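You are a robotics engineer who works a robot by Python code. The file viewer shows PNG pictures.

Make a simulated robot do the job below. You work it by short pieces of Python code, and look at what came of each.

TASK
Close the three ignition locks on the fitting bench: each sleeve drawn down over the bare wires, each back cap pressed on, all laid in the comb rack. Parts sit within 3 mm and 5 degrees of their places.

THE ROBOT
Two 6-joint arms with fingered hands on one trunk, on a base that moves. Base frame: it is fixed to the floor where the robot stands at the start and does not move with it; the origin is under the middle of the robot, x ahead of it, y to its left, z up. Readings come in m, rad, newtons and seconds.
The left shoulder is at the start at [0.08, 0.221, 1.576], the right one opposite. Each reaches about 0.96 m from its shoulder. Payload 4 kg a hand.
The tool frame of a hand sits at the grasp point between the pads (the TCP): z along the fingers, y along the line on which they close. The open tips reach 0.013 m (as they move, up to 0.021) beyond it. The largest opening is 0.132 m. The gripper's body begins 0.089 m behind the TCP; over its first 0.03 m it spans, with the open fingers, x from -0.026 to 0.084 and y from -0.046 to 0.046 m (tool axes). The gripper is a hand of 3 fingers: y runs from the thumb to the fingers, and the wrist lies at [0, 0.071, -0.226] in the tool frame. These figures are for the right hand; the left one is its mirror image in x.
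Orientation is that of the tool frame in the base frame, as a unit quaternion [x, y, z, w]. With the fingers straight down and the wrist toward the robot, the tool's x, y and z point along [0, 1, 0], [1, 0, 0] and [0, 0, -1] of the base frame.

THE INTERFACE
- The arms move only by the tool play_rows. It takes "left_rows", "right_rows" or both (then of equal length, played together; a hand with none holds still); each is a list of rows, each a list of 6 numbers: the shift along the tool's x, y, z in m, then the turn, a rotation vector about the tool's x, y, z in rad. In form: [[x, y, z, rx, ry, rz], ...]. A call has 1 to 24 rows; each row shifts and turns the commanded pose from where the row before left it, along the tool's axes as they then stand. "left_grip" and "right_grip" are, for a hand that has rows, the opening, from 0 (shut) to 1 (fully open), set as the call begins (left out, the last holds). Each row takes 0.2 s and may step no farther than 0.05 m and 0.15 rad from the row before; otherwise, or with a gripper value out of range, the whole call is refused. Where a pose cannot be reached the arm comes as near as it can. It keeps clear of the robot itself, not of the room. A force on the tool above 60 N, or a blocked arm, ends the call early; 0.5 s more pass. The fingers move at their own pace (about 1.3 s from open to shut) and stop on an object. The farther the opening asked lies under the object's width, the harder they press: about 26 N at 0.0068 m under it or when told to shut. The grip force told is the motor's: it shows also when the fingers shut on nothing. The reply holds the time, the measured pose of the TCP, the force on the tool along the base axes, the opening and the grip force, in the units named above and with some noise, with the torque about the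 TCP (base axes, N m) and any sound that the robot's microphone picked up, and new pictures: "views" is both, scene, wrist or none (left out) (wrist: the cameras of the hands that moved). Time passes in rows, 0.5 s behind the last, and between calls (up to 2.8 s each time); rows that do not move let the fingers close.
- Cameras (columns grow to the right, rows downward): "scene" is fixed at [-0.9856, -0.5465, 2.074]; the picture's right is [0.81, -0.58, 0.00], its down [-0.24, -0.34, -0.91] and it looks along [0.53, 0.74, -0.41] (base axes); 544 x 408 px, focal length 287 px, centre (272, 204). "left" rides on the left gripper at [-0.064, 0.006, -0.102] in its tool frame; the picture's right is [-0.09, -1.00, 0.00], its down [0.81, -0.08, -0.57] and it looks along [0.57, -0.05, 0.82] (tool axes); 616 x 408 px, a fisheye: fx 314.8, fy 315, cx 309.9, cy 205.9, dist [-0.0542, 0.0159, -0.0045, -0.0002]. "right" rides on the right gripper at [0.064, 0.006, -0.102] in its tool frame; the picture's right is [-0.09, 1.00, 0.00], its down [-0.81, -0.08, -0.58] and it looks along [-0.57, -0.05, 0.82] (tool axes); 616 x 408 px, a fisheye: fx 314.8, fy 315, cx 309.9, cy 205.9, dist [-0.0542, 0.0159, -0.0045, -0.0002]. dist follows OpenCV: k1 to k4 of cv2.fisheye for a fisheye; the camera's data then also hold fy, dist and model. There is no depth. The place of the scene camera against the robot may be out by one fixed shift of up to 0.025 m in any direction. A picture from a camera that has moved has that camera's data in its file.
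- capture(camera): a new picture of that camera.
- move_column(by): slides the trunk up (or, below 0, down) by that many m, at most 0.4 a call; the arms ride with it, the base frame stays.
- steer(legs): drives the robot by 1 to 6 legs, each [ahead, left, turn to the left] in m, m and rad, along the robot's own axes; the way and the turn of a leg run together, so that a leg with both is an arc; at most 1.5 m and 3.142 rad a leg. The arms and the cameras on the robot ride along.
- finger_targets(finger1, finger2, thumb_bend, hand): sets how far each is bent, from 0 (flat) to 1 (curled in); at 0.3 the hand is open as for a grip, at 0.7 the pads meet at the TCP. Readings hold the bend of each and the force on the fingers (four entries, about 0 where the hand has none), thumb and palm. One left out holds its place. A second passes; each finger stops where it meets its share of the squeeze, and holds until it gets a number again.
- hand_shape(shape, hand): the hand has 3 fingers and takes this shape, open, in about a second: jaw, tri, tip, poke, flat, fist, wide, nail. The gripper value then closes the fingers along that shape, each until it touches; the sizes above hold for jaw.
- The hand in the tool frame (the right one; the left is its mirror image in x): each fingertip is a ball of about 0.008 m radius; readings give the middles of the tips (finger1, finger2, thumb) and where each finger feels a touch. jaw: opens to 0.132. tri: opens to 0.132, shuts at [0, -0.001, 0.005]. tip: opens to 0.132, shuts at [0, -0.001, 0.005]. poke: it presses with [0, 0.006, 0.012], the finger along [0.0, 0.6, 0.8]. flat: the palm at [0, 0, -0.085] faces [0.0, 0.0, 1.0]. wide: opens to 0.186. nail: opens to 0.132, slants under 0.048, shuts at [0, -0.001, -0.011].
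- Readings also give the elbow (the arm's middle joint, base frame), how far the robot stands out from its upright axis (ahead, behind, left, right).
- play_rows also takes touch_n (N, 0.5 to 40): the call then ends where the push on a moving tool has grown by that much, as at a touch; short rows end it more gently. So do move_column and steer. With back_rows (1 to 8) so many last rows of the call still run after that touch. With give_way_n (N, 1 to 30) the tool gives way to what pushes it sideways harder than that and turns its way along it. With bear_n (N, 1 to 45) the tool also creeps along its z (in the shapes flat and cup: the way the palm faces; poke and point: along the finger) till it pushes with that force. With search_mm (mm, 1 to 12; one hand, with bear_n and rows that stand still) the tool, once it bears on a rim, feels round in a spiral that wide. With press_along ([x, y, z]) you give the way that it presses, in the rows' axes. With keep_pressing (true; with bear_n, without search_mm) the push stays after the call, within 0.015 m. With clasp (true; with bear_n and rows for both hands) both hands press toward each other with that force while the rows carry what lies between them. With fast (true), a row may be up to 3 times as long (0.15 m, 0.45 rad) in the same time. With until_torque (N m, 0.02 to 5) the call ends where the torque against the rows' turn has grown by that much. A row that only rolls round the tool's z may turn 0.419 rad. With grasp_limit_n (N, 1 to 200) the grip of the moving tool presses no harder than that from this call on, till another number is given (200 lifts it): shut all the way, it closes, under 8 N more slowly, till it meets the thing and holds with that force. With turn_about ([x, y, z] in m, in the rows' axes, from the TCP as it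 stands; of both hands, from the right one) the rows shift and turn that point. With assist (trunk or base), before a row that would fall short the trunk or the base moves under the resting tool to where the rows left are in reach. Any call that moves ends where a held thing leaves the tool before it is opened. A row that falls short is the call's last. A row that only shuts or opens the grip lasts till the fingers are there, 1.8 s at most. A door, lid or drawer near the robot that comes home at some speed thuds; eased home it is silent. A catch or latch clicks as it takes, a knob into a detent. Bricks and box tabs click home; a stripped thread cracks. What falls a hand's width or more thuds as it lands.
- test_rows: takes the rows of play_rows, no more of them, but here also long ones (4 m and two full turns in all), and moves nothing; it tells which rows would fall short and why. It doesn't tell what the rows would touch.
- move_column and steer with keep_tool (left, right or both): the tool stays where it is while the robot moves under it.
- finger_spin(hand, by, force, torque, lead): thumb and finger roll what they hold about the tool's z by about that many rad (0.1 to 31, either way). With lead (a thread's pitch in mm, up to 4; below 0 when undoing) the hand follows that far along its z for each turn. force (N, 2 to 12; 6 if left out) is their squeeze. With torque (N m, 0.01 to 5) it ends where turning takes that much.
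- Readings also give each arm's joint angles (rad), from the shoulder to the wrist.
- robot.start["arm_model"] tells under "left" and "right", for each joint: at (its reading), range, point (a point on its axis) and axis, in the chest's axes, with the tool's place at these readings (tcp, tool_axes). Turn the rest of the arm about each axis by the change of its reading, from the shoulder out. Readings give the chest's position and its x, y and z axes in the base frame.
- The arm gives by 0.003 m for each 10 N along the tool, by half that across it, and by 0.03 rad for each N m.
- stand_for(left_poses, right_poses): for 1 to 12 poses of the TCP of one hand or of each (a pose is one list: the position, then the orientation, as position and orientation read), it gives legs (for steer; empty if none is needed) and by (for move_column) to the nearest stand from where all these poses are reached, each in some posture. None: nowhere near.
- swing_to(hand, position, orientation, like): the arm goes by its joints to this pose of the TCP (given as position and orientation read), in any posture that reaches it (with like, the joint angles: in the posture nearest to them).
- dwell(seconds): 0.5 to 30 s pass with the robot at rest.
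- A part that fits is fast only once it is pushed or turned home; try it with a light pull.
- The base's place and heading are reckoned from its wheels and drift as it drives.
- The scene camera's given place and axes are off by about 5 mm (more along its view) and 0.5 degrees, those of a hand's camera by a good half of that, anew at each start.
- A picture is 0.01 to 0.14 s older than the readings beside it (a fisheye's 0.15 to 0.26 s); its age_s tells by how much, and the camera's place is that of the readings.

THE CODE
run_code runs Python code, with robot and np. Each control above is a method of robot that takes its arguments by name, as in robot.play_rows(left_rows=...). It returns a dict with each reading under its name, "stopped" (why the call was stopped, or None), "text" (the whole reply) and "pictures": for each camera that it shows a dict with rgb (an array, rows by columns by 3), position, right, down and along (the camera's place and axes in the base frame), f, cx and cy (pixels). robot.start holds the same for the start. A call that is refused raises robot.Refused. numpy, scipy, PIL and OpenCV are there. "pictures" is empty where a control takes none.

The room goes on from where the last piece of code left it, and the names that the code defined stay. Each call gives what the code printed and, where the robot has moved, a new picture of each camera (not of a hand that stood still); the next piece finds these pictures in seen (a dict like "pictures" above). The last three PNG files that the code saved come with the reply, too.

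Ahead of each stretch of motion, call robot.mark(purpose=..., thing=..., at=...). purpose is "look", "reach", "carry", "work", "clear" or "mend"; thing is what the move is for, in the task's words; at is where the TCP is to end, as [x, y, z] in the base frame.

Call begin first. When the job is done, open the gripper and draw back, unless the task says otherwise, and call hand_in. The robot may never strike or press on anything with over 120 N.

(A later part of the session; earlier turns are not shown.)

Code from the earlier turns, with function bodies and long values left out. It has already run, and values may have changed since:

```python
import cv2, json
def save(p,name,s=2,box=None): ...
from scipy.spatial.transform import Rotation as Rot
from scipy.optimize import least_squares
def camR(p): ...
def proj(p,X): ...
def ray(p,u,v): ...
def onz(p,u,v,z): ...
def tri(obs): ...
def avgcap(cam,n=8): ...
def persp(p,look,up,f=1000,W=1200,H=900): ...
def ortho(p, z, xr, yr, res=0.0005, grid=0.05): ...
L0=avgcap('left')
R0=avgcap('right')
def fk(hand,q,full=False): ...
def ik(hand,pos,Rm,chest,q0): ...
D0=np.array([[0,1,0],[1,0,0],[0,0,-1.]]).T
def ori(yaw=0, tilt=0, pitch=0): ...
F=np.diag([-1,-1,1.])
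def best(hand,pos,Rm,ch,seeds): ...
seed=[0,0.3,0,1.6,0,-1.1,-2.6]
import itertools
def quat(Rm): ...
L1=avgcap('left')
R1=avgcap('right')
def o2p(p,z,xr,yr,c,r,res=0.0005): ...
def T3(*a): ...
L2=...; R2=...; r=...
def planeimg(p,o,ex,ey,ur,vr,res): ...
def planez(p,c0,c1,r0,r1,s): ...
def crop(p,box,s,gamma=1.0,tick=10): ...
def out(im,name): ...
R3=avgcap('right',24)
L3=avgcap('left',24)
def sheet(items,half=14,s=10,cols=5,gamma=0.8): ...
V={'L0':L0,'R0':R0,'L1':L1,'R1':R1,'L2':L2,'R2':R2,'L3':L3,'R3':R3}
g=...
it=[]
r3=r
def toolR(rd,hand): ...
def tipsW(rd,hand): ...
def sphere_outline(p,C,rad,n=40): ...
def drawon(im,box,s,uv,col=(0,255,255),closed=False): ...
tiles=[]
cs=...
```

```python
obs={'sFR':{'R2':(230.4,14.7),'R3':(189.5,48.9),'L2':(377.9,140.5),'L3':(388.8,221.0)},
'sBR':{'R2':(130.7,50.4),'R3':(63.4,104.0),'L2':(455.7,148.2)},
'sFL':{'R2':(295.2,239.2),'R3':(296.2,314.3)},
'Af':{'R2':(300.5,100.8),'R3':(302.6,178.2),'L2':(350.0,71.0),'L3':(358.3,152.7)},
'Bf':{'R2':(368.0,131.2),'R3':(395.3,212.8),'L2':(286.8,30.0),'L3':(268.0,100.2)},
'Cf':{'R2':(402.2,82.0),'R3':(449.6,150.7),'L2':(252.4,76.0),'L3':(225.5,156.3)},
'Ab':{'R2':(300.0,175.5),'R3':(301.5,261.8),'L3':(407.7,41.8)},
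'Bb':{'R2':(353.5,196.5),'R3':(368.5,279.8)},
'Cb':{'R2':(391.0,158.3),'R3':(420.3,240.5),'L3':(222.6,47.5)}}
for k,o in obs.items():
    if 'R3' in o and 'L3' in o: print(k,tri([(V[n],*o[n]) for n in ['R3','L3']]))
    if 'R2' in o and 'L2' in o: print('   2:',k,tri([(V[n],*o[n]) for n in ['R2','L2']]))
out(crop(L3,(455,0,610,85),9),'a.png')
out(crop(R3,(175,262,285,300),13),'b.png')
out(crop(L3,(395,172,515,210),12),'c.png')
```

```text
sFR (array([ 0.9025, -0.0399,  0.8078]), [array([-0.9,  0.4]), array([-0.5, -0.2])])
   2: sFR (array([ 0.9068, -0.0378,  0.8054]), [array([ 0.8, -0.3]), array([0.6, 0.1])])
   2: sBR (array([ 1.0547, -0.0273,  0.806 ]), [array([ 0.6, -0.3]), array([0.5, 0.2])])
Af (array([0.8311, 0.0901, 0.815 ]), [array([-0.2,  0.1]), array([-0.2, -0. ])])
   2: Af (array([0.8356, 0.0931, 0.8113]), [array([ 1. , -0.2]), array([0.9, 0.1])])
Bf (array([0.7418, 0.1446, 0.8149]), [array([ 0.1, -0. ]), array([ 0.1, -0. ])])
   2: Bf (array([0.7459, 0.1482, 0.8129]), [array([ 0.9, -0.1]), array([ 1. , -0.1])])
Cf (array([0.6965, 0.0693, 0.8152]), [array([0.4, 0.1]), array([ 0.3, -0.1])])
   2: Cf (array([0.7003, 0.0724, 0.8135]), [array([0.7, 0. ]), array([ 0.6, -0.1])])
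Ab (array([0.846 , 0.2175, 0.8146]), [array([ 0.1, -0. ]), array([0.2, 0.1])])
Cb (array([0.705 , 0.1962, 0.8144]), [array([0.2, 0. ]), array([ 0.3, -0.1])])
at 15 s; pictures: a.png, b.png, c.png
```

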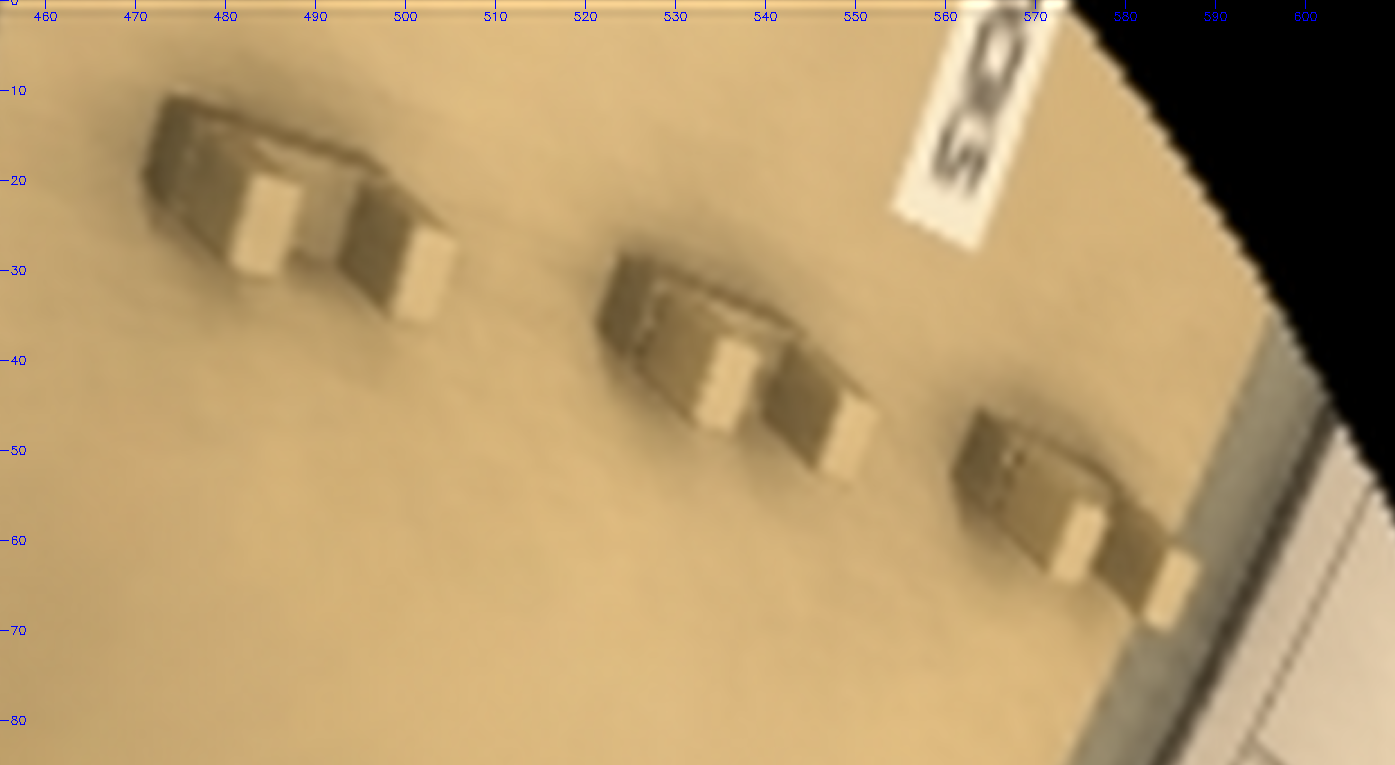

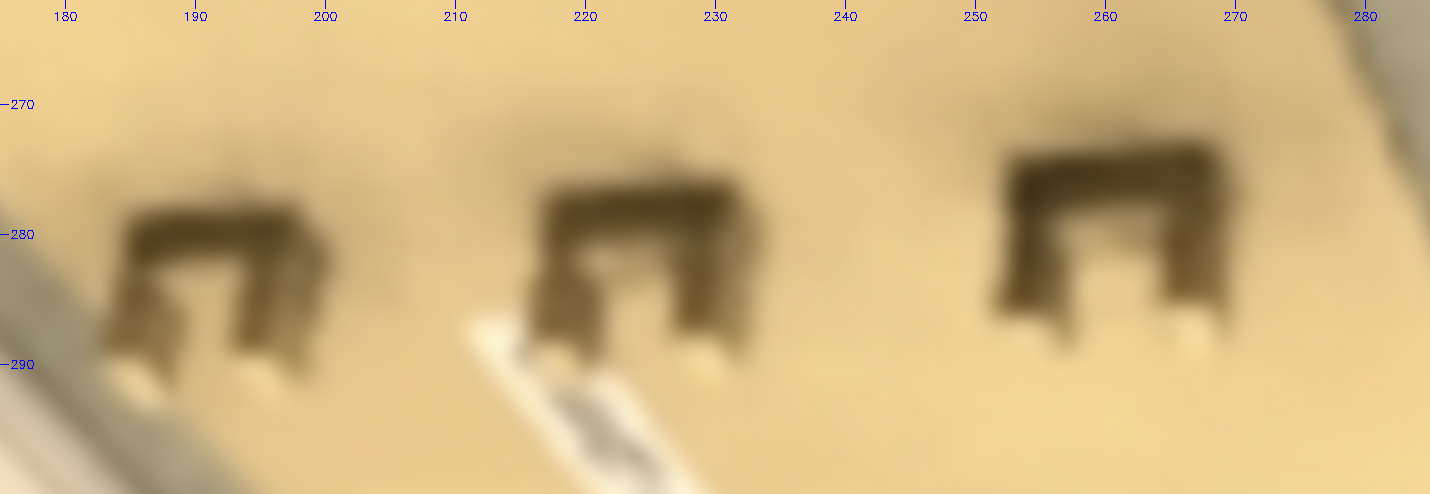

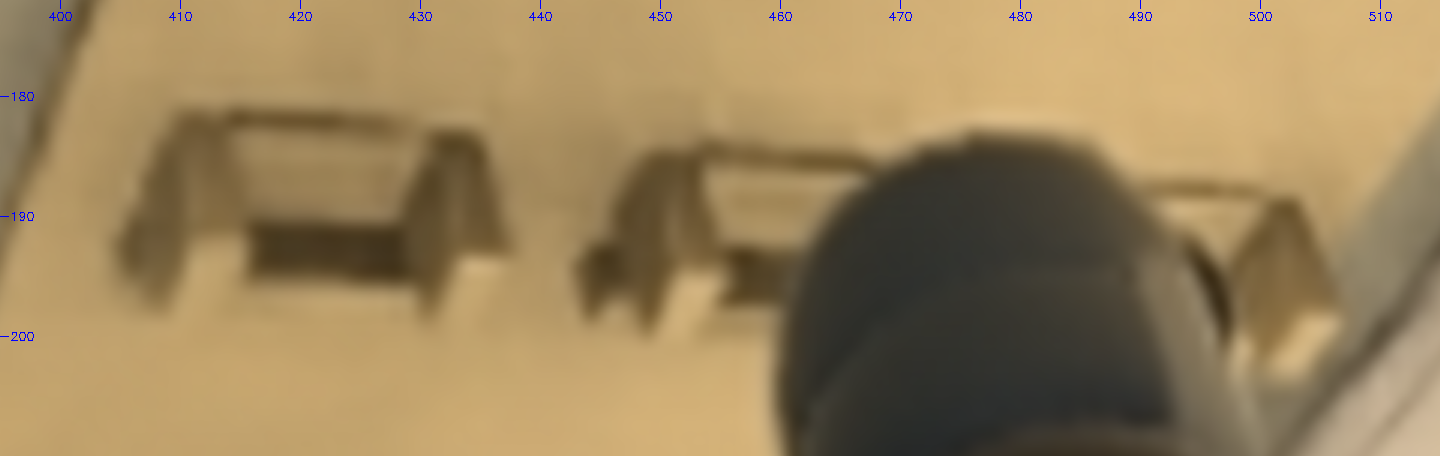

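```python
names=['x0','y0','z0','yaw','p','g','t','v0','v1','h','st','sw','sh','v2','v3','fg','ft','fh']
x0=dict(x0=0.973,y0=0.035,z0=0.807,yaw=0.07,p=0.052,g=0.012,t=0.005,v0=0.002,v1=0.014,h=0.018,st=0.005,sw=0.017,sh=0.008,v2=0.215,v3=0.225,fg=0.005,ft=0.005,fh=0.022)
def rackW(m,slot,u,v,w):
    c,s=np.cos(m['yaw']),np.sin(m['yaw']); u=u+(slot-1)*m['p']
    return np.array([m['x0']+c*u-s*v,m['y0']+s*u+c*v,m['z0']+w])
RO=[]
def add(view,slot,expr,uv): RO.append((view,slot,compile(expr,'e','eval'),uv))
for e,uv in [('-g,v0,h',(202.3,142.3)),('-g-t,v0,h',(207.8,141.2)),('-g-t,v1,h',(212.3,153.0)),('-g-t,v0,0',(211.3,131.3)),('-g-t,v1,0',(215.8,142.5)),('g+t,v0,h',(173.3,148.8)),('g,v0,h',(178.7,147.7)),('g,v1,h',(183.3,158.7)),('sw,-st,sh',(171.5,134.3)),('-sw,-st,sh',(206.2,125.3)),('-sw,0,sh',(208.3,131.2)),('-sw,-st,0',(208,121.2)),
  ('-fg-ft/2,v2,fh',(266.5,285.3)),('fg+ft/2,v2,fh',(253.8,286.3)),('-fg-ft,v2,0',(268.7,272.8)),('fg+ft,v2,0',(252.5,274))]: add('R3',0,e,uv)
for e,uv in [('-g,v0,h',(150.7,155)),('-g-t,v0,h',(155.3,153.5)),('-g-t,v1,h',(160.8,164)),('-g-t,v0,0',(160.8,143.7)),('-g-t,v1,0',(166,153)),('g+t,v0,h',(128,161.3)),('g,v0,h',(132,160)),('g,v1,h',(137.5,169.3)),('sw,-st,sh',(126.7,147.3)),('-sw,-st,sh',(154.3,138.5)),('-sw,0,sh',(157,144)),
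  ('-fg-ft/2,v2,fh',(228.8,287.5)),('fg+ft/2,v2,fh',(217.5,288.3)),('-fg-ft,v2,0',(231.7,275.8)),('fg+ft,v2,0',(216.8,276.4))]: add('R3',1,e,uv)
for e,uv in [('-g,v0,h',(110.3,166.3)),('-g-t,v0,h',(113.8,165)),('-g-t,v1,h',(119,174.5)),('-g-t,v0,0',(119.8,155.5)),('-g-t,v1,0',(125,163.7)),('g+t,v0,h',(92.3,172)),('g,v0,h',(95.5,170.7)),('g,v1,h',(100.7,179.5)),('sw,-st,sh',(90.8,159)),('-sw,-st,sh',(113,151)),('-sw,0,sh',(115.5,156)),
  ('-fg-ft/2,v2,fh',(194.7,289.3)),('fg+ft/2,v2,fh',(184.3,289.6)),('-fg-ft,v2,0',(198,277.7)),('fg+ft,v2,0',(184.8,278.2))]: add('R3',2,e,uv)
for e,uv in [('-fg-ft,v3,fh',(483.2,18.9)),('-fg,v3,fh',(488.7,20.3)),('-fg,v2,fh',(486,31)),('-fg-ft,v2,fh',(480.6,29.8)),('fg,v3,fh',(501.2,24.8)),('fg+ft,v3,fh',(505.8,26.2)),('fg+ft,v2,fh',(503,36)),('fg,v2,fh',(498.3,34.8)),('-fg-ft,v3,0',(473.5,10.2)),('-fg-ft,v2,0',(470.8,20)),
  ('-g-t,v1,h',(410.8,191.5)),('-g,v1,h',(415.6,191.7)),('g,v1,h',(433,193.2)),('g+t,v1,h',(437.8,193.4)),('-g-t,v1,0',(409.8,181.3)),('g+t,v1,0',(435,182.8))]: add('L3',0,e,uv)
for e,uv in [('-fg-ft/2,(v2+v3)/2,fh',(535.8,42.6)),('fg+ft/2,(v2+v3)/2,fh',(549.4,48.6)),('-g-t,v1,h',(451,194.3)),('-g,v1,h',(455.3,194.5))]: add('L3',1,e,uv)
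for e,uv in [('-fg-ft/2,(v2+v3)/2,fh',(574.8,60.2)),('fg+ft/2,(v2+v3)/2,fh',(585,65.3)),('g,v1,h',(503.3,198.2)),('g+t,v1,h',(506.7,198.5))]: add('L3',2,e,uv)
def adj(p,d):
    q=dict(p); Rm=camR(p); q['position']=p['position']+Rm.T@d[:3]
    R2_=Rot.from_rotvec(d[3:]).as_matrix()@Rm; q['right'],q['down'],q['along']=R2_
    return q
V['R3']=R3;V['L3']=L3
pk=['sFR','Af','Bf','Cf','Ab','Cb']
def fres(x,free=True):
    m=dict(zip(names,x)); n=len(names)
    W={'R3':adj(R3,x[n:n+6]),'L3':adj(L3,x[n+6:n+12])}
    rr=[(proj(W[v],rackW(m,s,*eval(e,{},m)))-uv)/0.4 for v,s,e,uv in RO]
    for i,k in enumerate(pk):
        for v in W: rr.append((proj(W[v],x[n+12+3*i:n+15+3*i])-obs[k][v])/0.4)
    sig=np.tile([0.002]*3+[0.004]*3,2)*(1 if free else 1e-3)
    return np.r_[np.concatenate(rr),x[n:n+12]/sig]
for free in [False,True]:
    sol=least_squares(fres,np.r_[[x0[k] for k in names],np.zeros(12),np.concatenate([g[k] for k in pk])],args=(free,),x_scale=1e-3)
    RK=dict(zip(names,sol.x)); print({k:round(float(v),4) for k,v in RK.items()},np.sqrt(np.mean(sol.fun**2))*0.4); print(sol.x[18:30].reshape(2,6)); print(sol.x[30:].reshape(-1,3))
```

```text
{'x0': 0.9713, 'y0': 0.0361, 'z0': 0.8075, 'yaw': 0.0696, 'p': 0.052, 'g': 0.0112, 't': 0.0054, 'v0': 0.0044, 'v1': 0.0158, 'h': 0.0156, 'st': 0.0057, 'sw': 0.0169, 'sh': 0.0068, 'v2': 0.2185, 'v3': 0.228, 'fg': 0.0059, 'ft': 0.0047, 'fh': 0.0193} 0.3851334917231314
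[[-0.  0. -0.  0.  0.  0.]
 [-0. -0.  0. -0.  0.  0.]]
[[ 0.9021 -0.0399  0.8076]
 [ 0.8311  0.09    0.815 ]
 [ 0.7418  0.1446  0.8149]
 [ 0.6965  0.0693  0.8152]
 [ 0.846   0.2175  0.8145]
 [ 0.7049  0.1961  0.8144]]
{'x0': 0.9702, 'y0': 0.0366, 'z0': 0.8078, 'yaw': 0.0711, 'p': 0.052, 'g': 0.0112, 't': 0.0052, 'v0': 0.0045, 'v1': 0.016, 'h': 0.0153, 'st': 0.0058, 'sw': 0.0168, 'sh': 0.0069, 'v2': 0.2184, 'v3': 0.2277, 'fg': 0.0059, 'ft': 0.0048, 'fh': 0.0189} 0.2500269594762176
[[-0.0003  0.0005 -0.0004  0.0017 -0.004  -0.0036]
 [-0.0003 -0.0006  0.0004 -0.      0.0023  0.002 ]]
[[ 0.9013 -0.0393  0.8074]
 [ 0.83    0.091   0.8153]
 [ 0.7408  0.1456  0.8159]
 [ 0.6955  0.0703  0.8159]
 [ 0.8446  0.2181  0.8154]
 [ 0.7043  0.197   0.8159]]
at 15 s; pictures: none, as the robot has not moved
```

```python
R3a=adj(R3,sol.x[18:24]); L3a=adj(L3,sol.x[24:30]); dR=sol.x[18:24].copy(); dL=sol.x[24:30].copy()
PT={k:sol.x[30+3*i:33+3*i] for i,k in enumerate(pk)}
def frame(a,roll=0):
    a=a/np.linalg.norm(a); u=np.cross(a,[0,0,1.]); u/=np.linalg.norm(u); w=np.cross(u,a)
    return np.cos(roll)*u+np.sin(roll)*w,a,-np.sin(roll)*u+np.cos(roll)*w
def circ(O,a,s,rad,n=48):
    u,a,w=frame(a); t=np.linspace(0,2*np.pi,n); return O+a*s+rad*(np.cos(t)[:,None]*u+np.sin(t)[:,None]*w)
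def boxl(f,u0,u1,v0,v1,w0,w1):
    P=lambda a,b,c:f(a,b,c)
    top=[P(u0,v0,w1),P(u1,v0,w1),P(u1,v1,w1),P(u0,v1,w1),P(u0,v0,w1)]; bot=[P(u0,v0,w0),P(u1,v0,w0),P(u1,v1,w0),P(u0,v1,w0),P(u0,v0,w0)]
    return [np.array(top),np.array(bot)]+[np.array([t,b]) for t,b in zip(top[:4],bot[:4])]
LM=dict(L=0.049,rf=0.0100,rb=0.0108,lug=(0.0100,0.0185,0.022,0.030,0.003),rc=0.012,tc=0.006)
def lock_lines(O,a,roll=0,sl=0.101,cap=0.201):
    # O: centre of the body's front face; a: toward the wires
    u,a,w=frame(a,roll); f=lambda x,y,z:O+x*u+y*a+z*w; l=LM['lug']
    Ls=[circ(O,a,0,LM['rf']),circ(O,a,LM['L'],LM['rb'])]+boxl(f,l[0],l[1],l[2],l[3],-l[4],l[4])
    if sl is not None: Ls+=[circ(O,a,sl,0.0035),circ(O,a,sl+0.128,0.0035)]
    if cap is not None: Ls+=[circ(O,a,cap,LM['rc']),circ(O,a,cap+LM['tc'],LM['rc'])]
    return Ls
def over(p,box,s,lines,gamma=0.6,col=(0,255,255)):
    t=crop(p,box,s,gamma)
    for l in lines: drawon(t,box,s,proj(p,l),col)
    return t
aA=PT['Ab']-PT['Af']; aA[2]=0; aA/=np.linalg.norm(aA); OA=PT['Af']-aA*0.101; print(aA,OA)
Ls=lock_lines(OA,aA)
out(np.hstack([over(R3a,(270,40,335,140),10,Ls),over(R3a,(270,190,335,290),10,Ls)]),'a.png')
out(np.hstack([over(L3a,(310,140,375,240),10,Ls),over(L3a,(365,25,430,125),10,Ls)]),'b.png')
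```

```text
[0.1137 0.9935 0.    ] [ 0.8186 -0.0094  0.8153]
at 15 s; pictures: a.png, b.png
```

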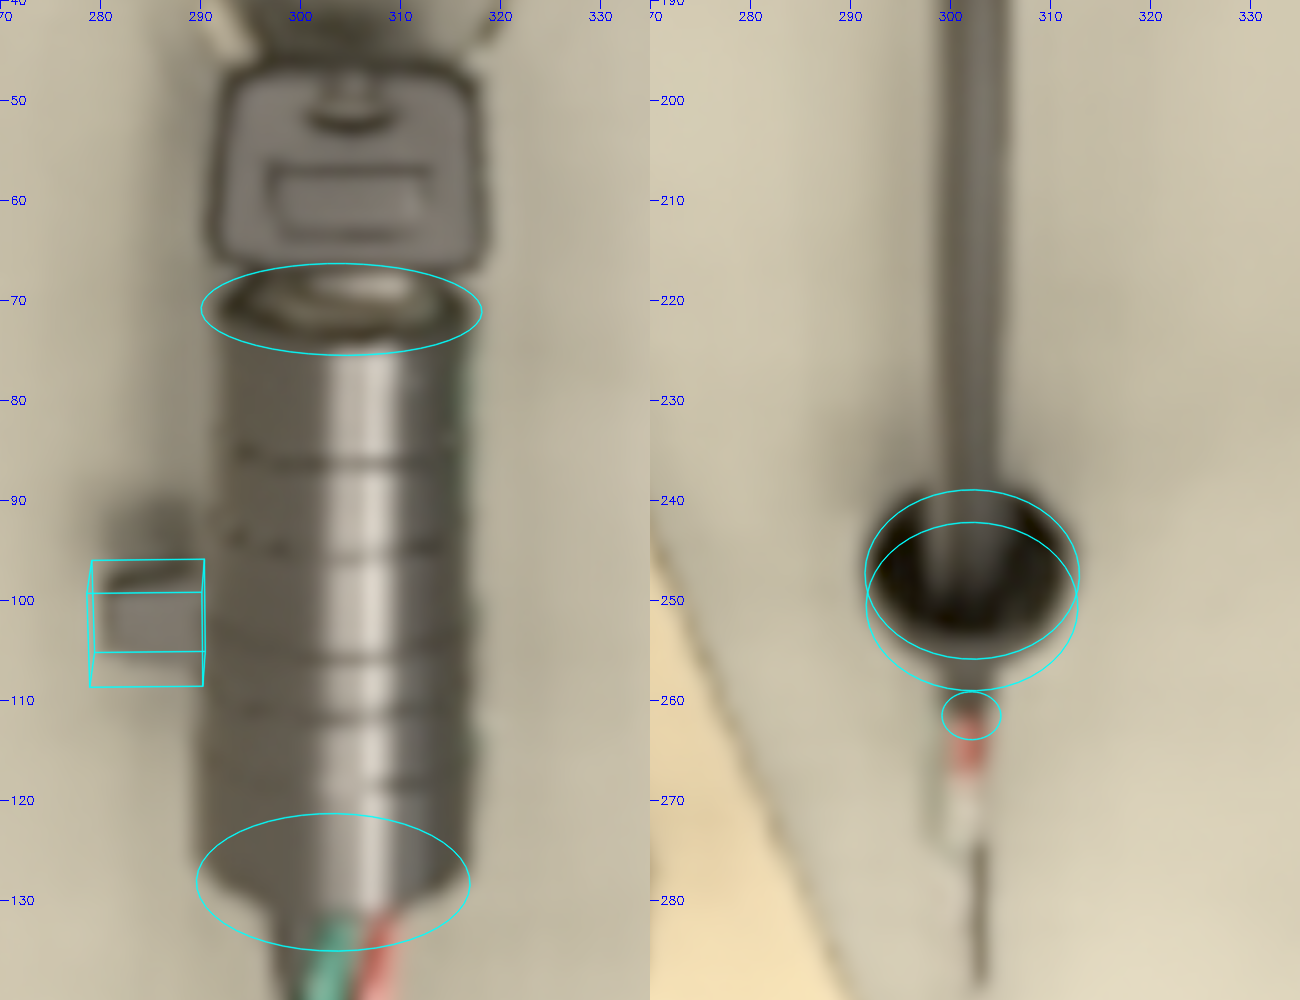

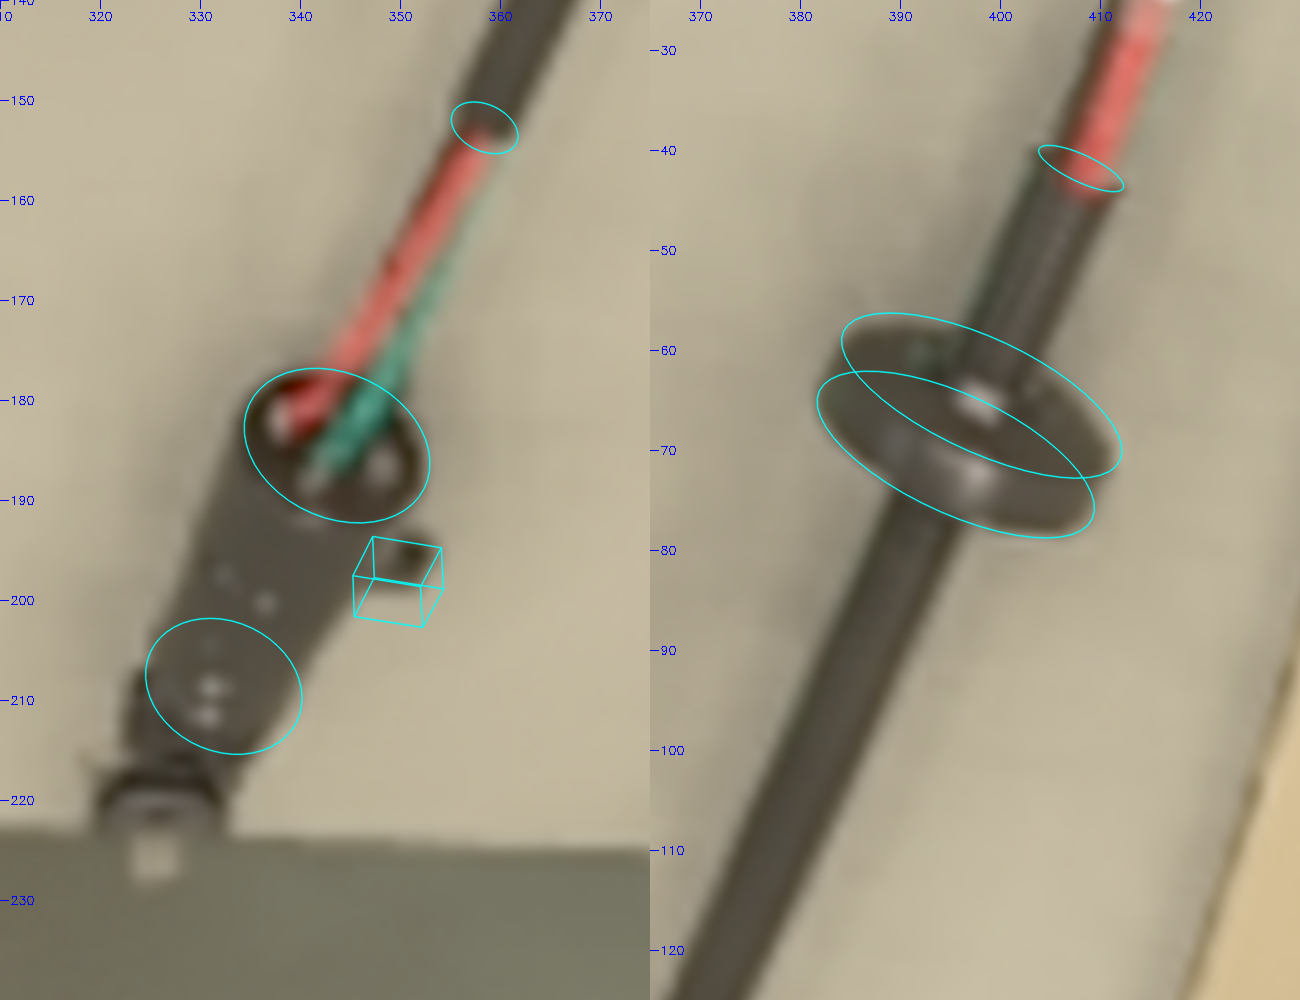

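```python
from scipy.ndimage import map_coordinates, gaussian_filter
DIM=dict(L=0.047,rf=0.0088,rb=0.0106,lu=0.0175,l0=0.0225,l1=0.0285,lh=0.0025,rc=0.0118,tc=0.005,rs=0.0035,Ls=0.128,k0=0.002,k1=0.018,kw=0.010,kh=0.0025)
TT=np.linspace(0,2*np.pi,40,endpoint=False)
def lframe(P):
    Rm=(Rot.from_euler('z',P['yaw'])*Rot.from_euler('x',P['pitch'])*Rot.from_euler('y',-P['roll'])).as_matrix()
    return np.array([P['x'],P['y'],P['z']]),Rm   # columns: lug way, wire way, up
def cyl(s0,r0,s1,r1,du=0,dw=0):
    return np.vstack([np.c_[du+r*np.cos(TT),np.full(len(TT),s),dw+r*np.sin(TT)] for s,r in [(s0,r0),(s1,r1)]])
def bx(u0,u1,v0,v1,w0,w1): return np.array(list(itertools.product([u0,u1],[v0,v1],[w0,w1])))
def pieces(P,D):
    O,Rm=lframe(P)
    pc={'body':cyl(0,D['rf'],D['L'],D['rb']),'lug':bx(0.005,D['lu'],D['l0'],D['l1'],-D['lh'],D['lh']),
        'key':bx(-D['kw'],D['kw'],-D['k1'],-D['k0'],-D['kh'],D['kh']),
        'sleeve':cyl(P['sl'],D['rs'],P['sl']+D['Ls'],D['rs']),'cap':cyl(P['cap'],D['rc'],P['cap']+D['tc'],D['rc'],P.get('cu',0),P.get('cw',0)),
        'wires':cyl(D['L']-0.001,0.0085,max(P['sl'],D['L'])+0.001,0.004),'tail':cyl(P['sl']+D['Ls']-0.001,0.004,0.30,0.004),'ring':bx(-0.013,0.013,-0.07,-D['k1']+0.002,-0.008,0.004)}
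    return {k:O+v@Rm.T for k,v in pc.items()}
def subdiv(Pw): return Pw
def edge_obs(p,P,D,use=('body','lug','key','sleeve','cap'),rng=3.0,mask=None,thr=14):
    gray=gaussian_filter(np.asarray(p['rgb'],float).mean(2),0.4); gray=255*(gray/255)
    pcs=pieces(P,D); uv={k:proj(p,v) for k,v in pcs.items()}
    hull={k:cv2.convexHull(v.astype(np.float32),returnPoints=False)[:,0] for k,v in uv.items()}
    poly={k:uv[k][hull[k]].astype(np.float32) for k in uv}
    res=[]
    for k in use:
        h=hull[k]; cen=poly[k].mean(0); acc=0
        for i in range(len(h)):
            i0,i1=h[i],h[(i+1)%len(h)]; A,B=uv[k][i0],uv[k][i1]; Ln=np.linalg.norm(B-A)
            if Ln<1e-3: continue
            step=3.0 if k=='sleeve' else 1.2
            ts=np.arange(acc,Ln,step); acc=(acc-Ln)%step
            n=np.array([B[1]-A[1],A[0]-B[0]])/Ln
            if n@((A+B)/2-cen)<0: n=-n
            for t in ts/Ln:
                q=proj(p,pcs[k][i0]*(1-t)+pcs[k][i1]*t)
                if not(4<q[0]<611 and 4<q[1]<403): continue
                if any(cv2.pointPolygonTest(poly[j],tuple(map(float,q+n*1.5)),True)>-1.2 for j in poly if j!=k and not (j in('wires','tail') and k=='sleeve')): continue
                if mask is not None and mask[int(q[1]),int(q[0])]: continue
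                d=np.arange(-rng,rng+.01,0.2); pr=map_coordinates(gray,[q[1]+n[1]*d,q[0]+n[0]*d],order=3,prefilter=False)
                gr=np.gradient(pr,d); j=np.argmax(gr)
                if gr[j]<thr or j in(0,len(d)-1): continue
                w=np.clip(gr-0.6*gr[j],0,None)*(abs(d-d[j])<1.2); dd=(w*d).sum()/w.sum()
                res.append((k,i0,i1,t,n,q+n*dd))
    return res
def edge_res(p,P,D,eo):
    if not eo: return np.zeros(0)
    pcs=pieces(P,D); X=np.array([pcs[k][i0]*(1-t)+pcs[k][i1]*t for k,i0,i1,t,n,q in eo])
    return ((proj(p,X)-np.array([e[5] for e in eo]))*np.array([e[4] for e in eo])).sum(1)
def showfit(p,P,D,box,s,gamma=0.6,use=('body','lug','key','sleeve','cap'),t=None):
    if t is None: t=crop(p,box,s,gamma)
    for k,v in pieces(P,D).items():
        if k in use:
            h=cv2.convexHull(proj(p,v).astype(np.float32),returnPoints=False)[:,0]
            X=np.concatenate([np.linspace(v[h[i]],v[h[(i+1)%len(h)]],6) for i in range(len(h))])
            drawon(t,box,s,proj(p,X),closed=True)
    return t
LK={}
for n,f,b in [('A',PT['Af'],PT['Ab']),('B',PT['Bf'],np.array([0.7635,0.271,0.8155])),('C',PT['Cf'],PT['Cb'])]:
    a=b-f; a[2]=0; a/=np.linalg.norm(a); O=f-a*0.101
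    LK[n]=dict(x=O[0],y=O[1],z=0.8145,yaw=-np.arctan2(a[0],a[1]),pitch=0.005,roll=0.,sl=0.101,cap=0.201,cu=0.,cw=0.)
pn=['x','y','z','yaw','pitch','roll','cap','cu','cw']; dn=['L','rf','rb','lu','l0','l1','lh','rc','tc','rs','k0','k1','kw']
views=[R3a,L3a]
for it_ in range(4):
    EO={(n,i):edge_obs(p,LK[n],DIM,rng=3 if it_<2 else 2) for n in LK for i,p in enumerate(views)}
    def unpack(x):
        D=dict(DIM); D.update(zip(dn,x[:len(dn)])); Ps={}
        for j,n in enumerate('ABC'):
            Ps[n]=dict(LK[n]); Ps[n].update(zip(pn,x[len(dn)+j*len(pn):]))
        return D,Ps
    xi=np.r_[[DIM[k] for k in dn],[LK[n][k] for n in 'ABC' for k in pn]]
    def fr(x):
        D,Ps=unpack(x); rr=[edge_res(views[i],Ps[n],D,e) for (n,i),e in EO.items()]
        return np.r_[np.concatenate(rr),(x-xi)*20,[Ps[n]['cu']*2000 for n in Ps],[Ps[n]['cw']*2000 for n in Ps]]
    s_=least_squares(fr,xi,loss='soft_l1',f_scale=0.3,x_scale=1e-3); DIM,LK=unpack(s_.x)
print({k:round(float(v),4) for k,v in DIM.items()},np.std(s_.fun))
for n in LK: print(n,{k:round(float(v),4) for k,v in LK[n].items()})
t=crop(R3a,(270,10,500,200),6,0.6); t2=crop(L3a,(200,40,430,235),6,0.6)
for n in LK: showfit(R3a,LK[n],DIM,(270,10,500,200),6,t=t); showfit(L3a,LK[n],DIM,(200,40,430,235),6,t=t2)
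out(t,'a.png'); out(t2,'b.png')
```

```text
{'L': 0.0467, 'rf': 0.0089, 'rb': 0.0112, 'lu': 0.0178, 'l0': 0.0255, 'l1': 0.0302, 'lh': 0.0029, 'rc': 0.0117, 'tc': 0.0052, 'rs': 0.0036, 'Ls': 0.128, 'k0': 0.0033, 'k1': -0.0499, 'kw': 0.0101, 'kh': 0.0025} 0.2703342254839172
A {'x': 0.8184, 'y': -0.0104, 'z': 0.8132, 'yaw': -0.116, 'pitch': 0.0025, 'roll': -0.0638, 'sl': 0.101, 'cap': 0.2012, 'cu': -0.0, 'cw': 0.0}
B {'x': 0.7239, 'y': 0.0458, 'z': 0.8144, 'yaw': -0.166, 'pitch': -0.0014, 'roll': -0.0642, 'sl': 0.101, 'cap': 0.2003, 'cu': -0.0007, 'cw': 0.0}
C {'x': 0.6884, 'y': -0.0304, 'z': 0.8147, 'yaw': -0.0668, 'pitch': -0.0013, 'roll': 0.01, 'sl': 0.101, 'cap': 0.2003, 'cu': -0.0003, 'cw': -0.0001}
at 15 s; pictures: a.png, b.png
```

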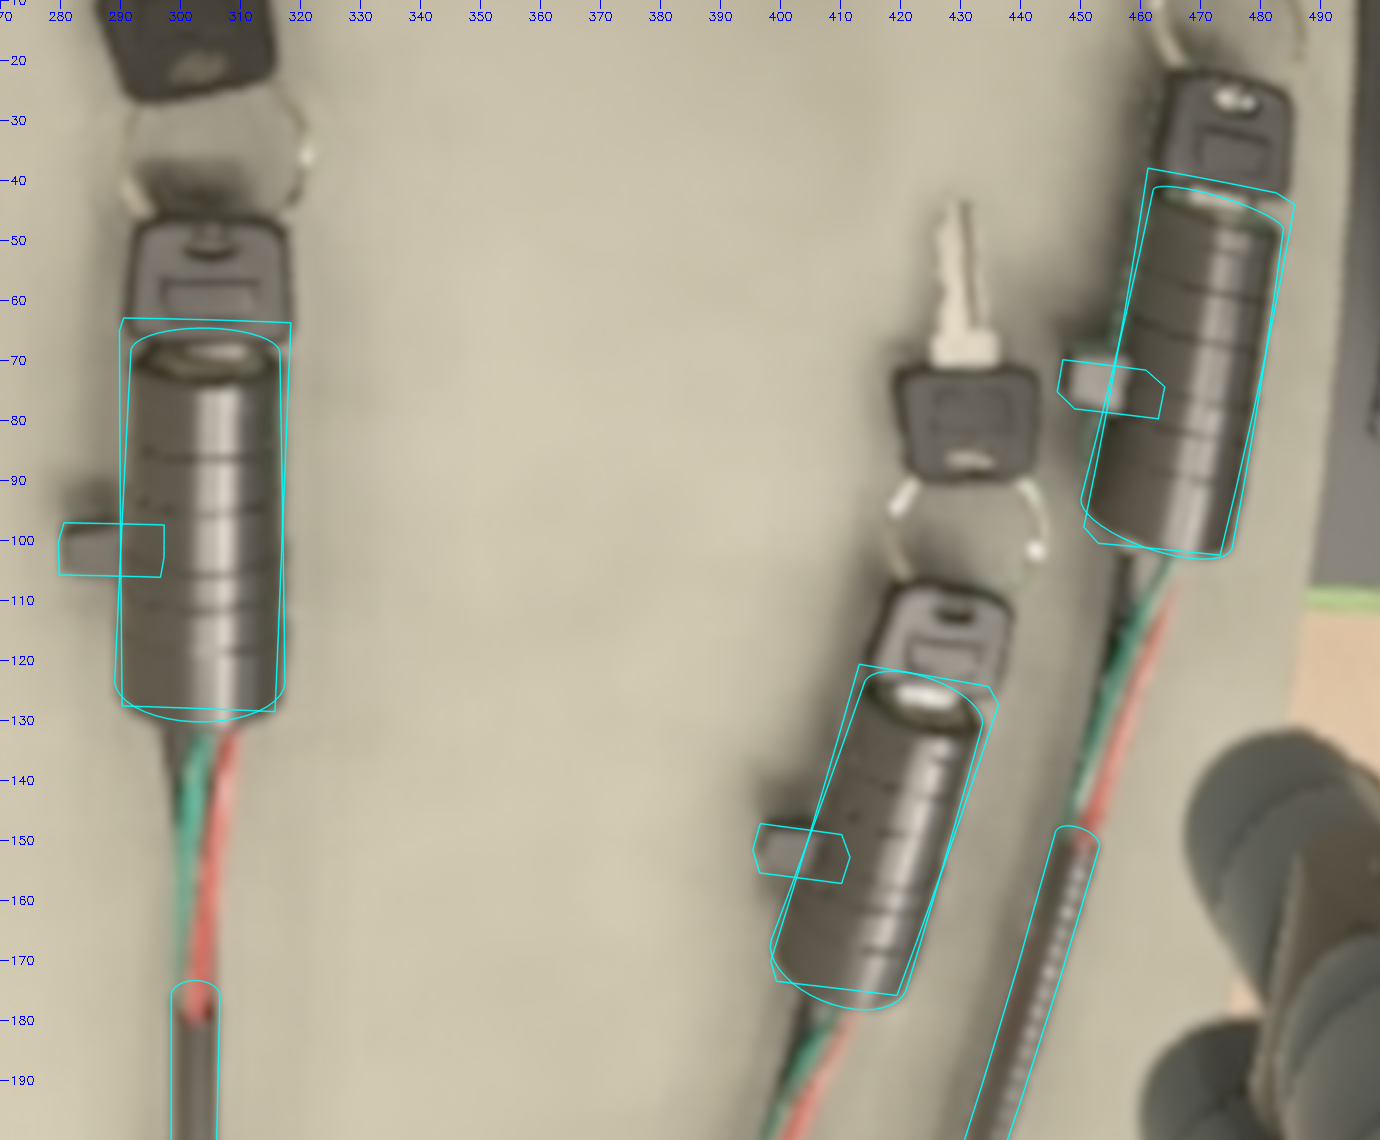

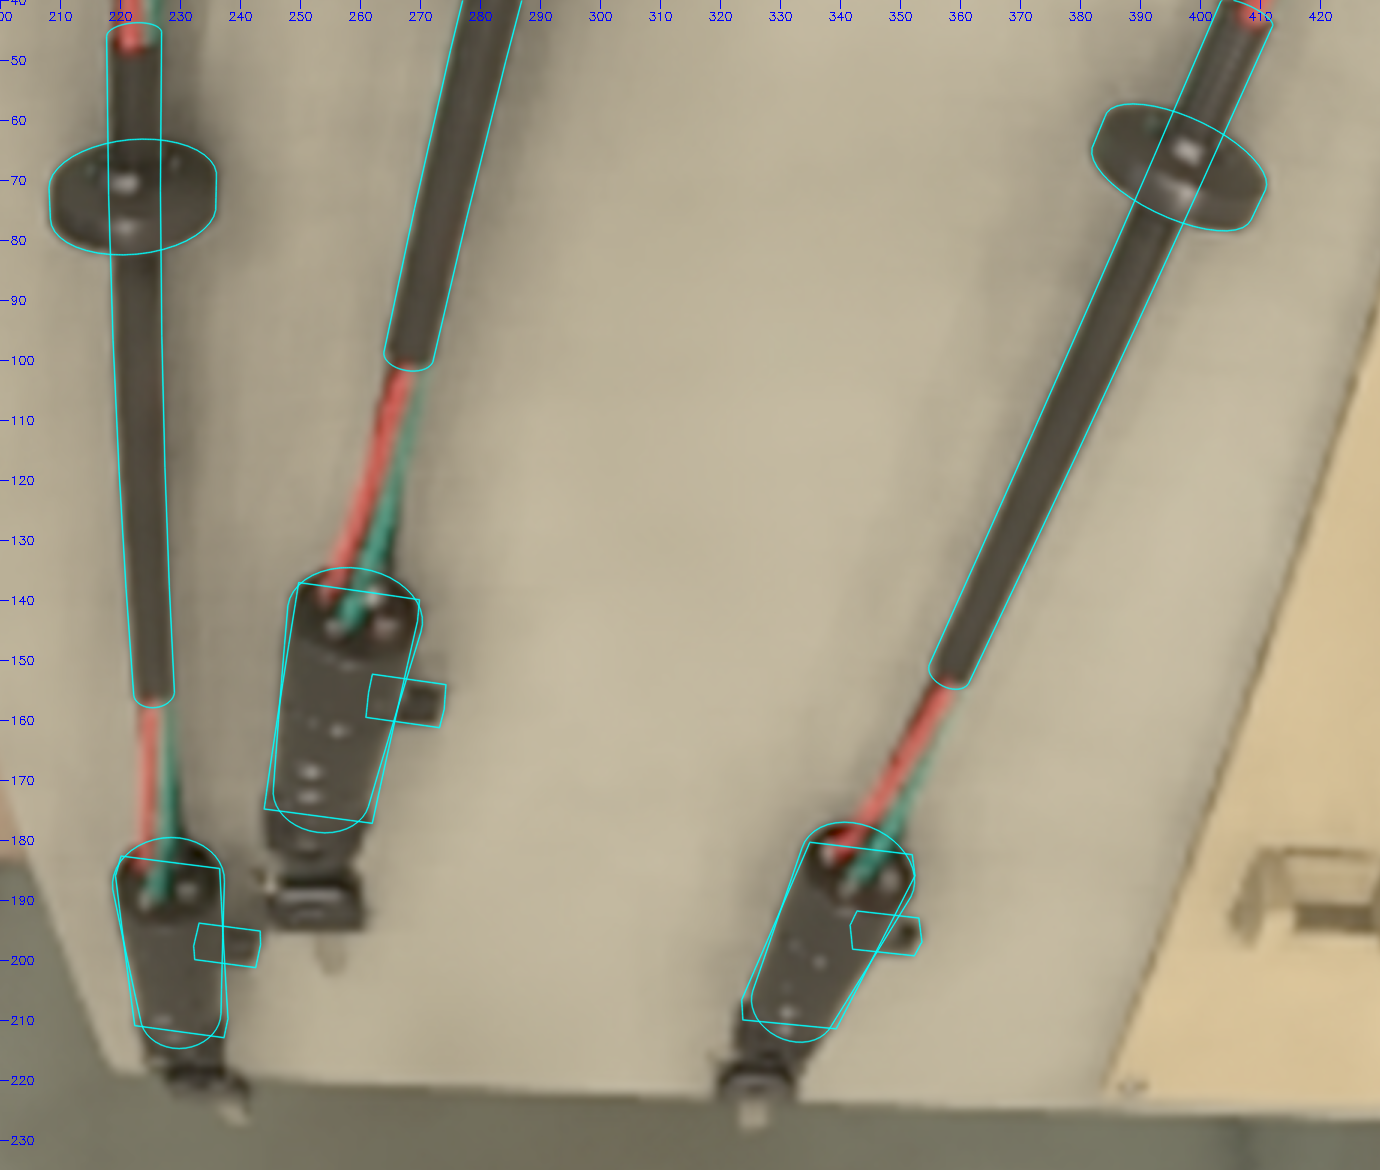

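```python
DIM.update(k0=0.003,k1=0.018,kw=0.0098)
dn=['L','rf','rb','lu','l0','l1','lh','rc','tc','rs']
front={'A':(304.5,70.0),'B':(424.5,127.0),'C':(473.0,43.5)}
for it_ in range(3):
    EO={(n,i):edge_obs(p,LK[n],DIM,rng=2,use=('body','lug','sleeve','cap')) for n in LK for i,p in enumerate(views)}
    xi=np.r_[[DIM[k] for k in dn],[LK[n][k] for n in 'ABC' for k in pn]]
    def fr(x):
        D,Ps=unpack(x); rr=[edge_res(views[i],Ps[n],D,e) for (n,i),e in EO.items()]
        fo=[(proj(R3a,lframe(Ps[n])[0])-front[n])*2 for n in Ps]
        return np.r_[np.concatenate(rr+fo),(x-xi)*20,[Ps[n]['cu']*2000 for n in Ps],[Ps[n]['cw']*2000 for n in Ps]]
    s_=least_squares(fr,xi,loss='soft_l1',f_scale=0.3,x_scale=1e-3); DIM,LK=unpack(s_.x)
print({k:round(float(v),4) for k,v in DIM.items()},np.std(s_.fun))
for n in LK:
    O,Rm=lframe(LK[n]); LK[n]['sl']=float((PT[n+'f']-O)@Rm[:,1]); print(n,{k:round(float(v),4) for k,v in LK[n].items()})
CH=np.array(r3['chest position'])
def RZ(d): return Rot.from_euler('z',d,degrees=True).as_matrix()
def RX(d): return Rot.from_euler('x',d,degrees=True).as_matrix()
def hori(psi,tilt,yaw): return RZ(psi)@RX(tilt)@RZ(yaw)@D0@F
for O in [(0.74,0.0,0.87),(0.80,0.0,0.87),(0.80,-0.03,0.87),(0.74,-0.03,0.87)]:
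  for psi in [0,6,12,18]:
    O=np.array(O); a=RZ(psi)@[0,1,0]; o=[]
    q,e,mg=ik('right',O+a*0.016,hori(psi,12,-4),CH,seed); o.append(mg if e<1e-4 else -e)
    for s,t,yw in [(0.216,-10,-26),(0.057,-10,-26),(0.085,-8,0)]:
        q,e,mg=ik('left',O+a*s,hori(psi,t,yw),CH,seed); o.append(mg if e<1e-4 else -e)
    print(O,psi,np.round(o,3))
for sl in range(3):
    q,e,mg=ik('left',rackW(RK,sl,0,0.085,0.018),hori(4,-8,0),CH,seed); print(sl,q,e,mg)
```

```text
{'L': 0.0468, 'rf': 0.0089, 'rb': 0.0112, 'lu': 0.018, 'l0': 0.0242, 'l1': 0.0298, 'lh': 0.0024, 'rc': 0.0117, 'tc': 0.0052, 'rs': 0.0036, 'Ls': 0.128, 'k0': 0.003, 'k1': 0.018, 'kw': 0.0098, 'kh': 0.0025} 0.2814804189470277
A {'x': 0.8183, 'y': -0.0097, 'z': 0.814, 'yaw': -0.1173, 'pitch': -0.0018, 'roll': -0.0707, 'sl': 0.1013, 'cap': 0.2005, 'cu': -0.0, 'cw': 0.0001}
B {'x': 0.7238, 'y': 0.0457, 'z': 0.8143, 'yaw': -0.1665, 'pitch': -0.0006, 'roll': -0.1051, 'sl': 0.1013, 'cap': 0.2003, 'cu': -0.0006, 'cw': -0.0}
C {'x': 0.6882, 'y': -0.0306, 'z': 0.8142, 'yaw': -0.0679, 'pitch': 0.002, 'roll': -0.0246, 'sl': 0.1012, 'cap': 0.2005, 'cu': -0.0003, 'cw': -0.0002}
[0.74 0.   0.87] 0 [ 0.364 -0.073  0.056  0.56 ]
[0.74 0.   0.87] 6 [ 0.223 -0.045  0.219  0.616]
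[0.74 0.   0.87] 12 [ 0.082 -0.017  0.382  0.609]
[0.74 0.   0.87] 18 [-0.009  0.101  0.54   0.608]
[0.8  0.   0.87] 0 [ 0.301 -0.086 -0.007  0.472]
[0.8  0.   0.87] 6 [ 0.165 -0.057  0.115  0.609]
[0.8  0.   0.87] 12 [ 0.03  -0.027  0.273  0.741]
[0.8  0.   0.87] 18 [-0.019  0.018  0.43   0.682]
[ 0.8  -0.03  0.87] 0 [ 0.211 -0.07   0.031  0.538]
[ 0.8  -0.03  0.87] 6 [ 0.075 -0.04   0.188  0.672]
[ 0.8  -0.03  0.87] 12 [-0.011 -0.01   0.345  0.724]
[ 0.8  -0.03  0.87] 18 [-0.035  0.14   0.498  0.659]
[ 0.74 -0.03  0.87] 0 [ 0.257 -0.057  0.135  0.626]
[ 0.74 -0.03  0.87] 6 [ 0.115 -0.028  0.296  0.668]
[ 0.74 -0.03  0.87] 12 [-0.004  0.01   0.454  0.664]
[ 0.74 -0.03  0.87] 18 [-0.027  0.256  0.606  0.593]
0 [-0.3707  0.2602  0.      1.3745 -0.2171 -0.9591 -2.5875] 8.520713890251203e-13 0.414453394442297
1 [-0.3283  0.4045  0.      1.1632 -0.1947 -0.8847 -2.6224] 2.0480526718782228e-11 0.37958893951981176
2 [-0.293   0.579   0.      0.8798 -0.1837 -0.7712 -2.6416] 1.2967792268712164e-14 0.3603586215458794
at 15 s; pictures: none, as the robot has not moved
```

```python
def RY(d): return Rot.from_euler('y',d,degrees=True).as_matrix()
def hori(psi,tilt,yaw,pitch=0): return RZ(psi)@RY(-pitch)@RX(tilt)@RZ(yaw)@D0@F
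def mgn(hand,pos,Rm):
    q,e,mg=ik(hand,np.array(pos),Rm,CH,seed); return mg if e<1e-4 else -e*10
O=np.array([0.74,0.0,0.87]); psi=12; a=RZ(psi)@[0,1,0]
for pitch in [-20,0,20,35]:
    print('pitch',pitch,[round(mgn('left',O+a*0.216,hori(psi,t,-26,pitch)),2) for t in [-30,-20,-10,0,10,20]])
for O in [(0.70,0.0,0.87),(0.70,0.03,0.87),(0.74,0.0,0.87),(0.74,0.03,0.87),(0.78,0.03,0.87),(0.78,0.0,0.87)]:
  for psi in [8,14,20]:
    O=np.array(O); a=RZ(psi)@[0,1,0]
    print(O,psi,np.round([mgn('right',O+a*0.016,hori(psi,10,-4)),mgn('left',O+a*0.216,hori(psi,0,-26)),mgn('left',O+a*0.216,hori(psi,10,-26)),mgn('left',O+a*0.057,hori(psi,-10,-26))],2))
```

```text
pitch -20 [np.float64(-0.42), np.float64(-0.31), np.float64(-0.24), np.float64(-0.19), np.float64(-0.19), np.float64(-0.23)]
pitch 0 [np.float64(-0.57), np.float64(-0.36), np.float64(-0.17), np.float64(-0.01), np.float64(0.06), np.float64(0.08)]
pitch 20 [np.float64(-0.48), np.float64(-0.21), np.float64(0.11), np.float64(0.36), np.float64(0.42), np.float64(0.41)]
pitch 35 [np.float64(0.48), np.float64(0.47), np.float64(0.48), np.float64(0.49), np.float64(0.53), np.float64(0.61)]
[0.7  0.   0.87] 8 [ 0.25 -0.1   0.02  0.36]
[0.7  0.   0.87] 14 [0.1  0.14 0.2  0.53]
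[0.7  0.   0.87] 20 [-0.06  0.3   0.36  0.54]
[0.7  0.03 0.87] 8 [ 0.36 -0.28 -0.14  0.28]
[0.7  0.03 0.87] 14 [ 0.22 -0.01  0.1   0.45]
[0.7  0.03 0.87] 20 [0.07 0.24 0.29 0.49]
[0.74 0.   0.87] 8 [ 0.19 -0.21 -0.1   0.27]
[0.74 0.   0.87] 14 [0.05 0.06 0.11 0.44]
[0.74 0.   0.87] 20 [-0.14  0.27  0.29  0.59]
[0.74 0.03 0.87] 8 [ 0.29 -0.38 -0.27  0.19]
[0.74 0.03 0.87] 14 [ 0.15 -0.1   0.01  0.36]
[0.74 0.03 0.87] 20 [0.02 0.14 0.2  0.52]
[0.78 0.03 0.87] 8 [ 0.24 -0.47 -0.37  0.12]
[0.78 0.03 0.87] 14 [ 0.11 -0.18 -0.08  0.28]
[0.78 0.03 0.87] 20 [-0.05  0.08  0.12  0.44]
[0.78 0.   0.87] 8 [ 0.15 -0.31 -0.22  0.2 ]
[0.78 0.   0.87] 14 [ 0.02 -0.    0.05  0.36]
[0.78 0.   0.87] 20 [-0.21  0.19  0.21  0.51]
at 15 s; pictures: none, as the robot has not moved
```

```python
from scipy.spatial.transform import Slerp
ST=dict(r3)
def pose(h): return np.array(ST[h+'_position'],float),Rot.from_quat(ST[h+'_orientation']).as_matrix()
def torows(p,Rm,wps):
    rows=[]
    for q,Q in wps:
        rows.append(np.r_[Rm.T@(q-p),Rot.from_matrix(Rm.T@Q).as_rotvec()].tolist()); p,Rm=q,Q
    return rows
OW=np.array([0.82,0.0,0.87]); PSI=4; aW=RZ(PSI)@[0,1,0]
for pitch in [25,30,35]:
    print(pitch,np.round([mgn('left',OW+aW*s,hori(PSI,t,-26,pitch)) for s in [0.216,0.057] for t in [-10,0]],2))
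for tr,tl,s in [(12,-8,0.085),(12,-8,0.07),(8,-5,0.085),(8,-5,0.07),(0,0,0.07)]:
    t=robot.test_rows(right_rows=torows(*pose('right'),[(OW+aW*0.016,hori(PSI,tr,-4))]),left_rows=torows(*pose('left'),[(OW+aW*s,hori(PSI,tl,0))]))
    print(tr,tl,s,t['text'])
for tl in [0,-10]:
    t=robot.test_rows(right_rows=torows(*pose('right'),[(OW+aW*0.016,hori(PSI,12,-4))]*2),left_rows=torows(*pose('left'),[(OW+aW*s,hori(PSI,tl,-26,30)) for s in [0.216,0.06]]))
    print(tl,t['text'])
```

```text
25 [-0.45 -0.2   0.29  0.38]
30 [-0.38 -0.11  0.43  0.51]
35 [-0.3  -0.01  0.64  0.66]
12 -8 0.085 every row is in reach
left fingertips at the last pose, as now bent (base frame): [[0.74, 0.091, 0.862], [0.742, 0.067, 0.865], [0.89, 0.089, 0.864]]
right fingertips at the last pose, as now bent (base frame): [[0.745, 0.004, 0.863], [0.745, 0.028, 0.868], [0.894, 0.016, 0.864]]
12 -8 0.07 every row is in reach
left fingertips at the last pose, as now bent (base frame): [[0.742, 0.076, 0.862], [0.743, 0.052, 0.865], [0.891, 0.074, 0.864]]
right fingertips at the last pose, as now bent (base frame): [[0.745, 0.004, 0.863], [0.745, 0.028, 0.868], [0.894, 0.016, 0.864]]
8 -5 0.085 every row is in reach
left fingertips at the last pose, as now bent (base frame): [[0.74, 0.091, 0.862], [0.742, 0.067, 0.865], [0.89, 0.09, 0.864]]
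right fingertips at the last pose, as now bent (base frame): [[0.745, 0.004, 0.864], [0.745, 0.028, 0.867], [0.894, 0.016, 0.865]]
8 -5 0.07 every row is in reach
left fingertips at the last pose, as now bent (base frame): [[0.741, 0.076, 0.862], [0.743, 0.052, 0.865], [0.891, 0.075, 0.864]]
right fingertips at the last pose, as now bent (base frame): [[0.745, 0.004, 0.864], [0.745, 0.028, 0.867], [0.894, 0.016, 0.865]]
0 0 0.07 left hand would fall short: row 1 (row 1: the arm would meet the other arm; short by 0.013 m and 0.017 rad; another posture of the arm reaches the last pose; with assist the robot looks for a place from which the rows are in reach)
left fingertips at the last pose, as now bent (base frame): [[0.741, 0.077, 0.863], [0.743, 0.053, 0.863], [0.891, 0.075, 0.864]]
right fingertips at the last pose, as now bent (base frame): [[0.745, 0.003, 0.864], [0.745, 0.027, 0.864], [0.894, 0.015, 0.865]]
0 left hand would fall short: row 1 (row 1: joint 6 at its end (1 is at the shoulder); short by 0.064 m and 0.541 rad; another posture of the arm reaches the last pose; with assist the robot looks for a place from which the rows are in reach)
left fingertips at the last pose, as now bent (base frame): [[0.763, 0.099, 0.833], [0.756, 0.077, 0.828], [0.879, 0.031, 0.899]]
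right fingertips at the last pose, as now bent (base frame): [[0.745, 0.004, 0.863], [0.745, 0.028, 0.868], [0.894, 0.016, 0.864]]
-10 left hand would fall short: row 1, 2 (row 1: joint 6 at its end (1 is at the shoulder); short by 0.074 m and 0.593 rad; another posture of the arm reaches the last pose; with assist the robot looks for a place from which the rows are in reach)
left fingertips at the last pose, as now bent (base frame): [[0.767, 0.098, 0.827], [0.758, 0.076, 0.825], [0.876, 0.031, 0.904]]
right fingertips at the last pose, as now bent (base frame): [[0.745, 0.004, 0.863], [0.745, 0.028, 0.868], [0.894, 0.016, 0.864]]
at 15 s; pictures: scene
```

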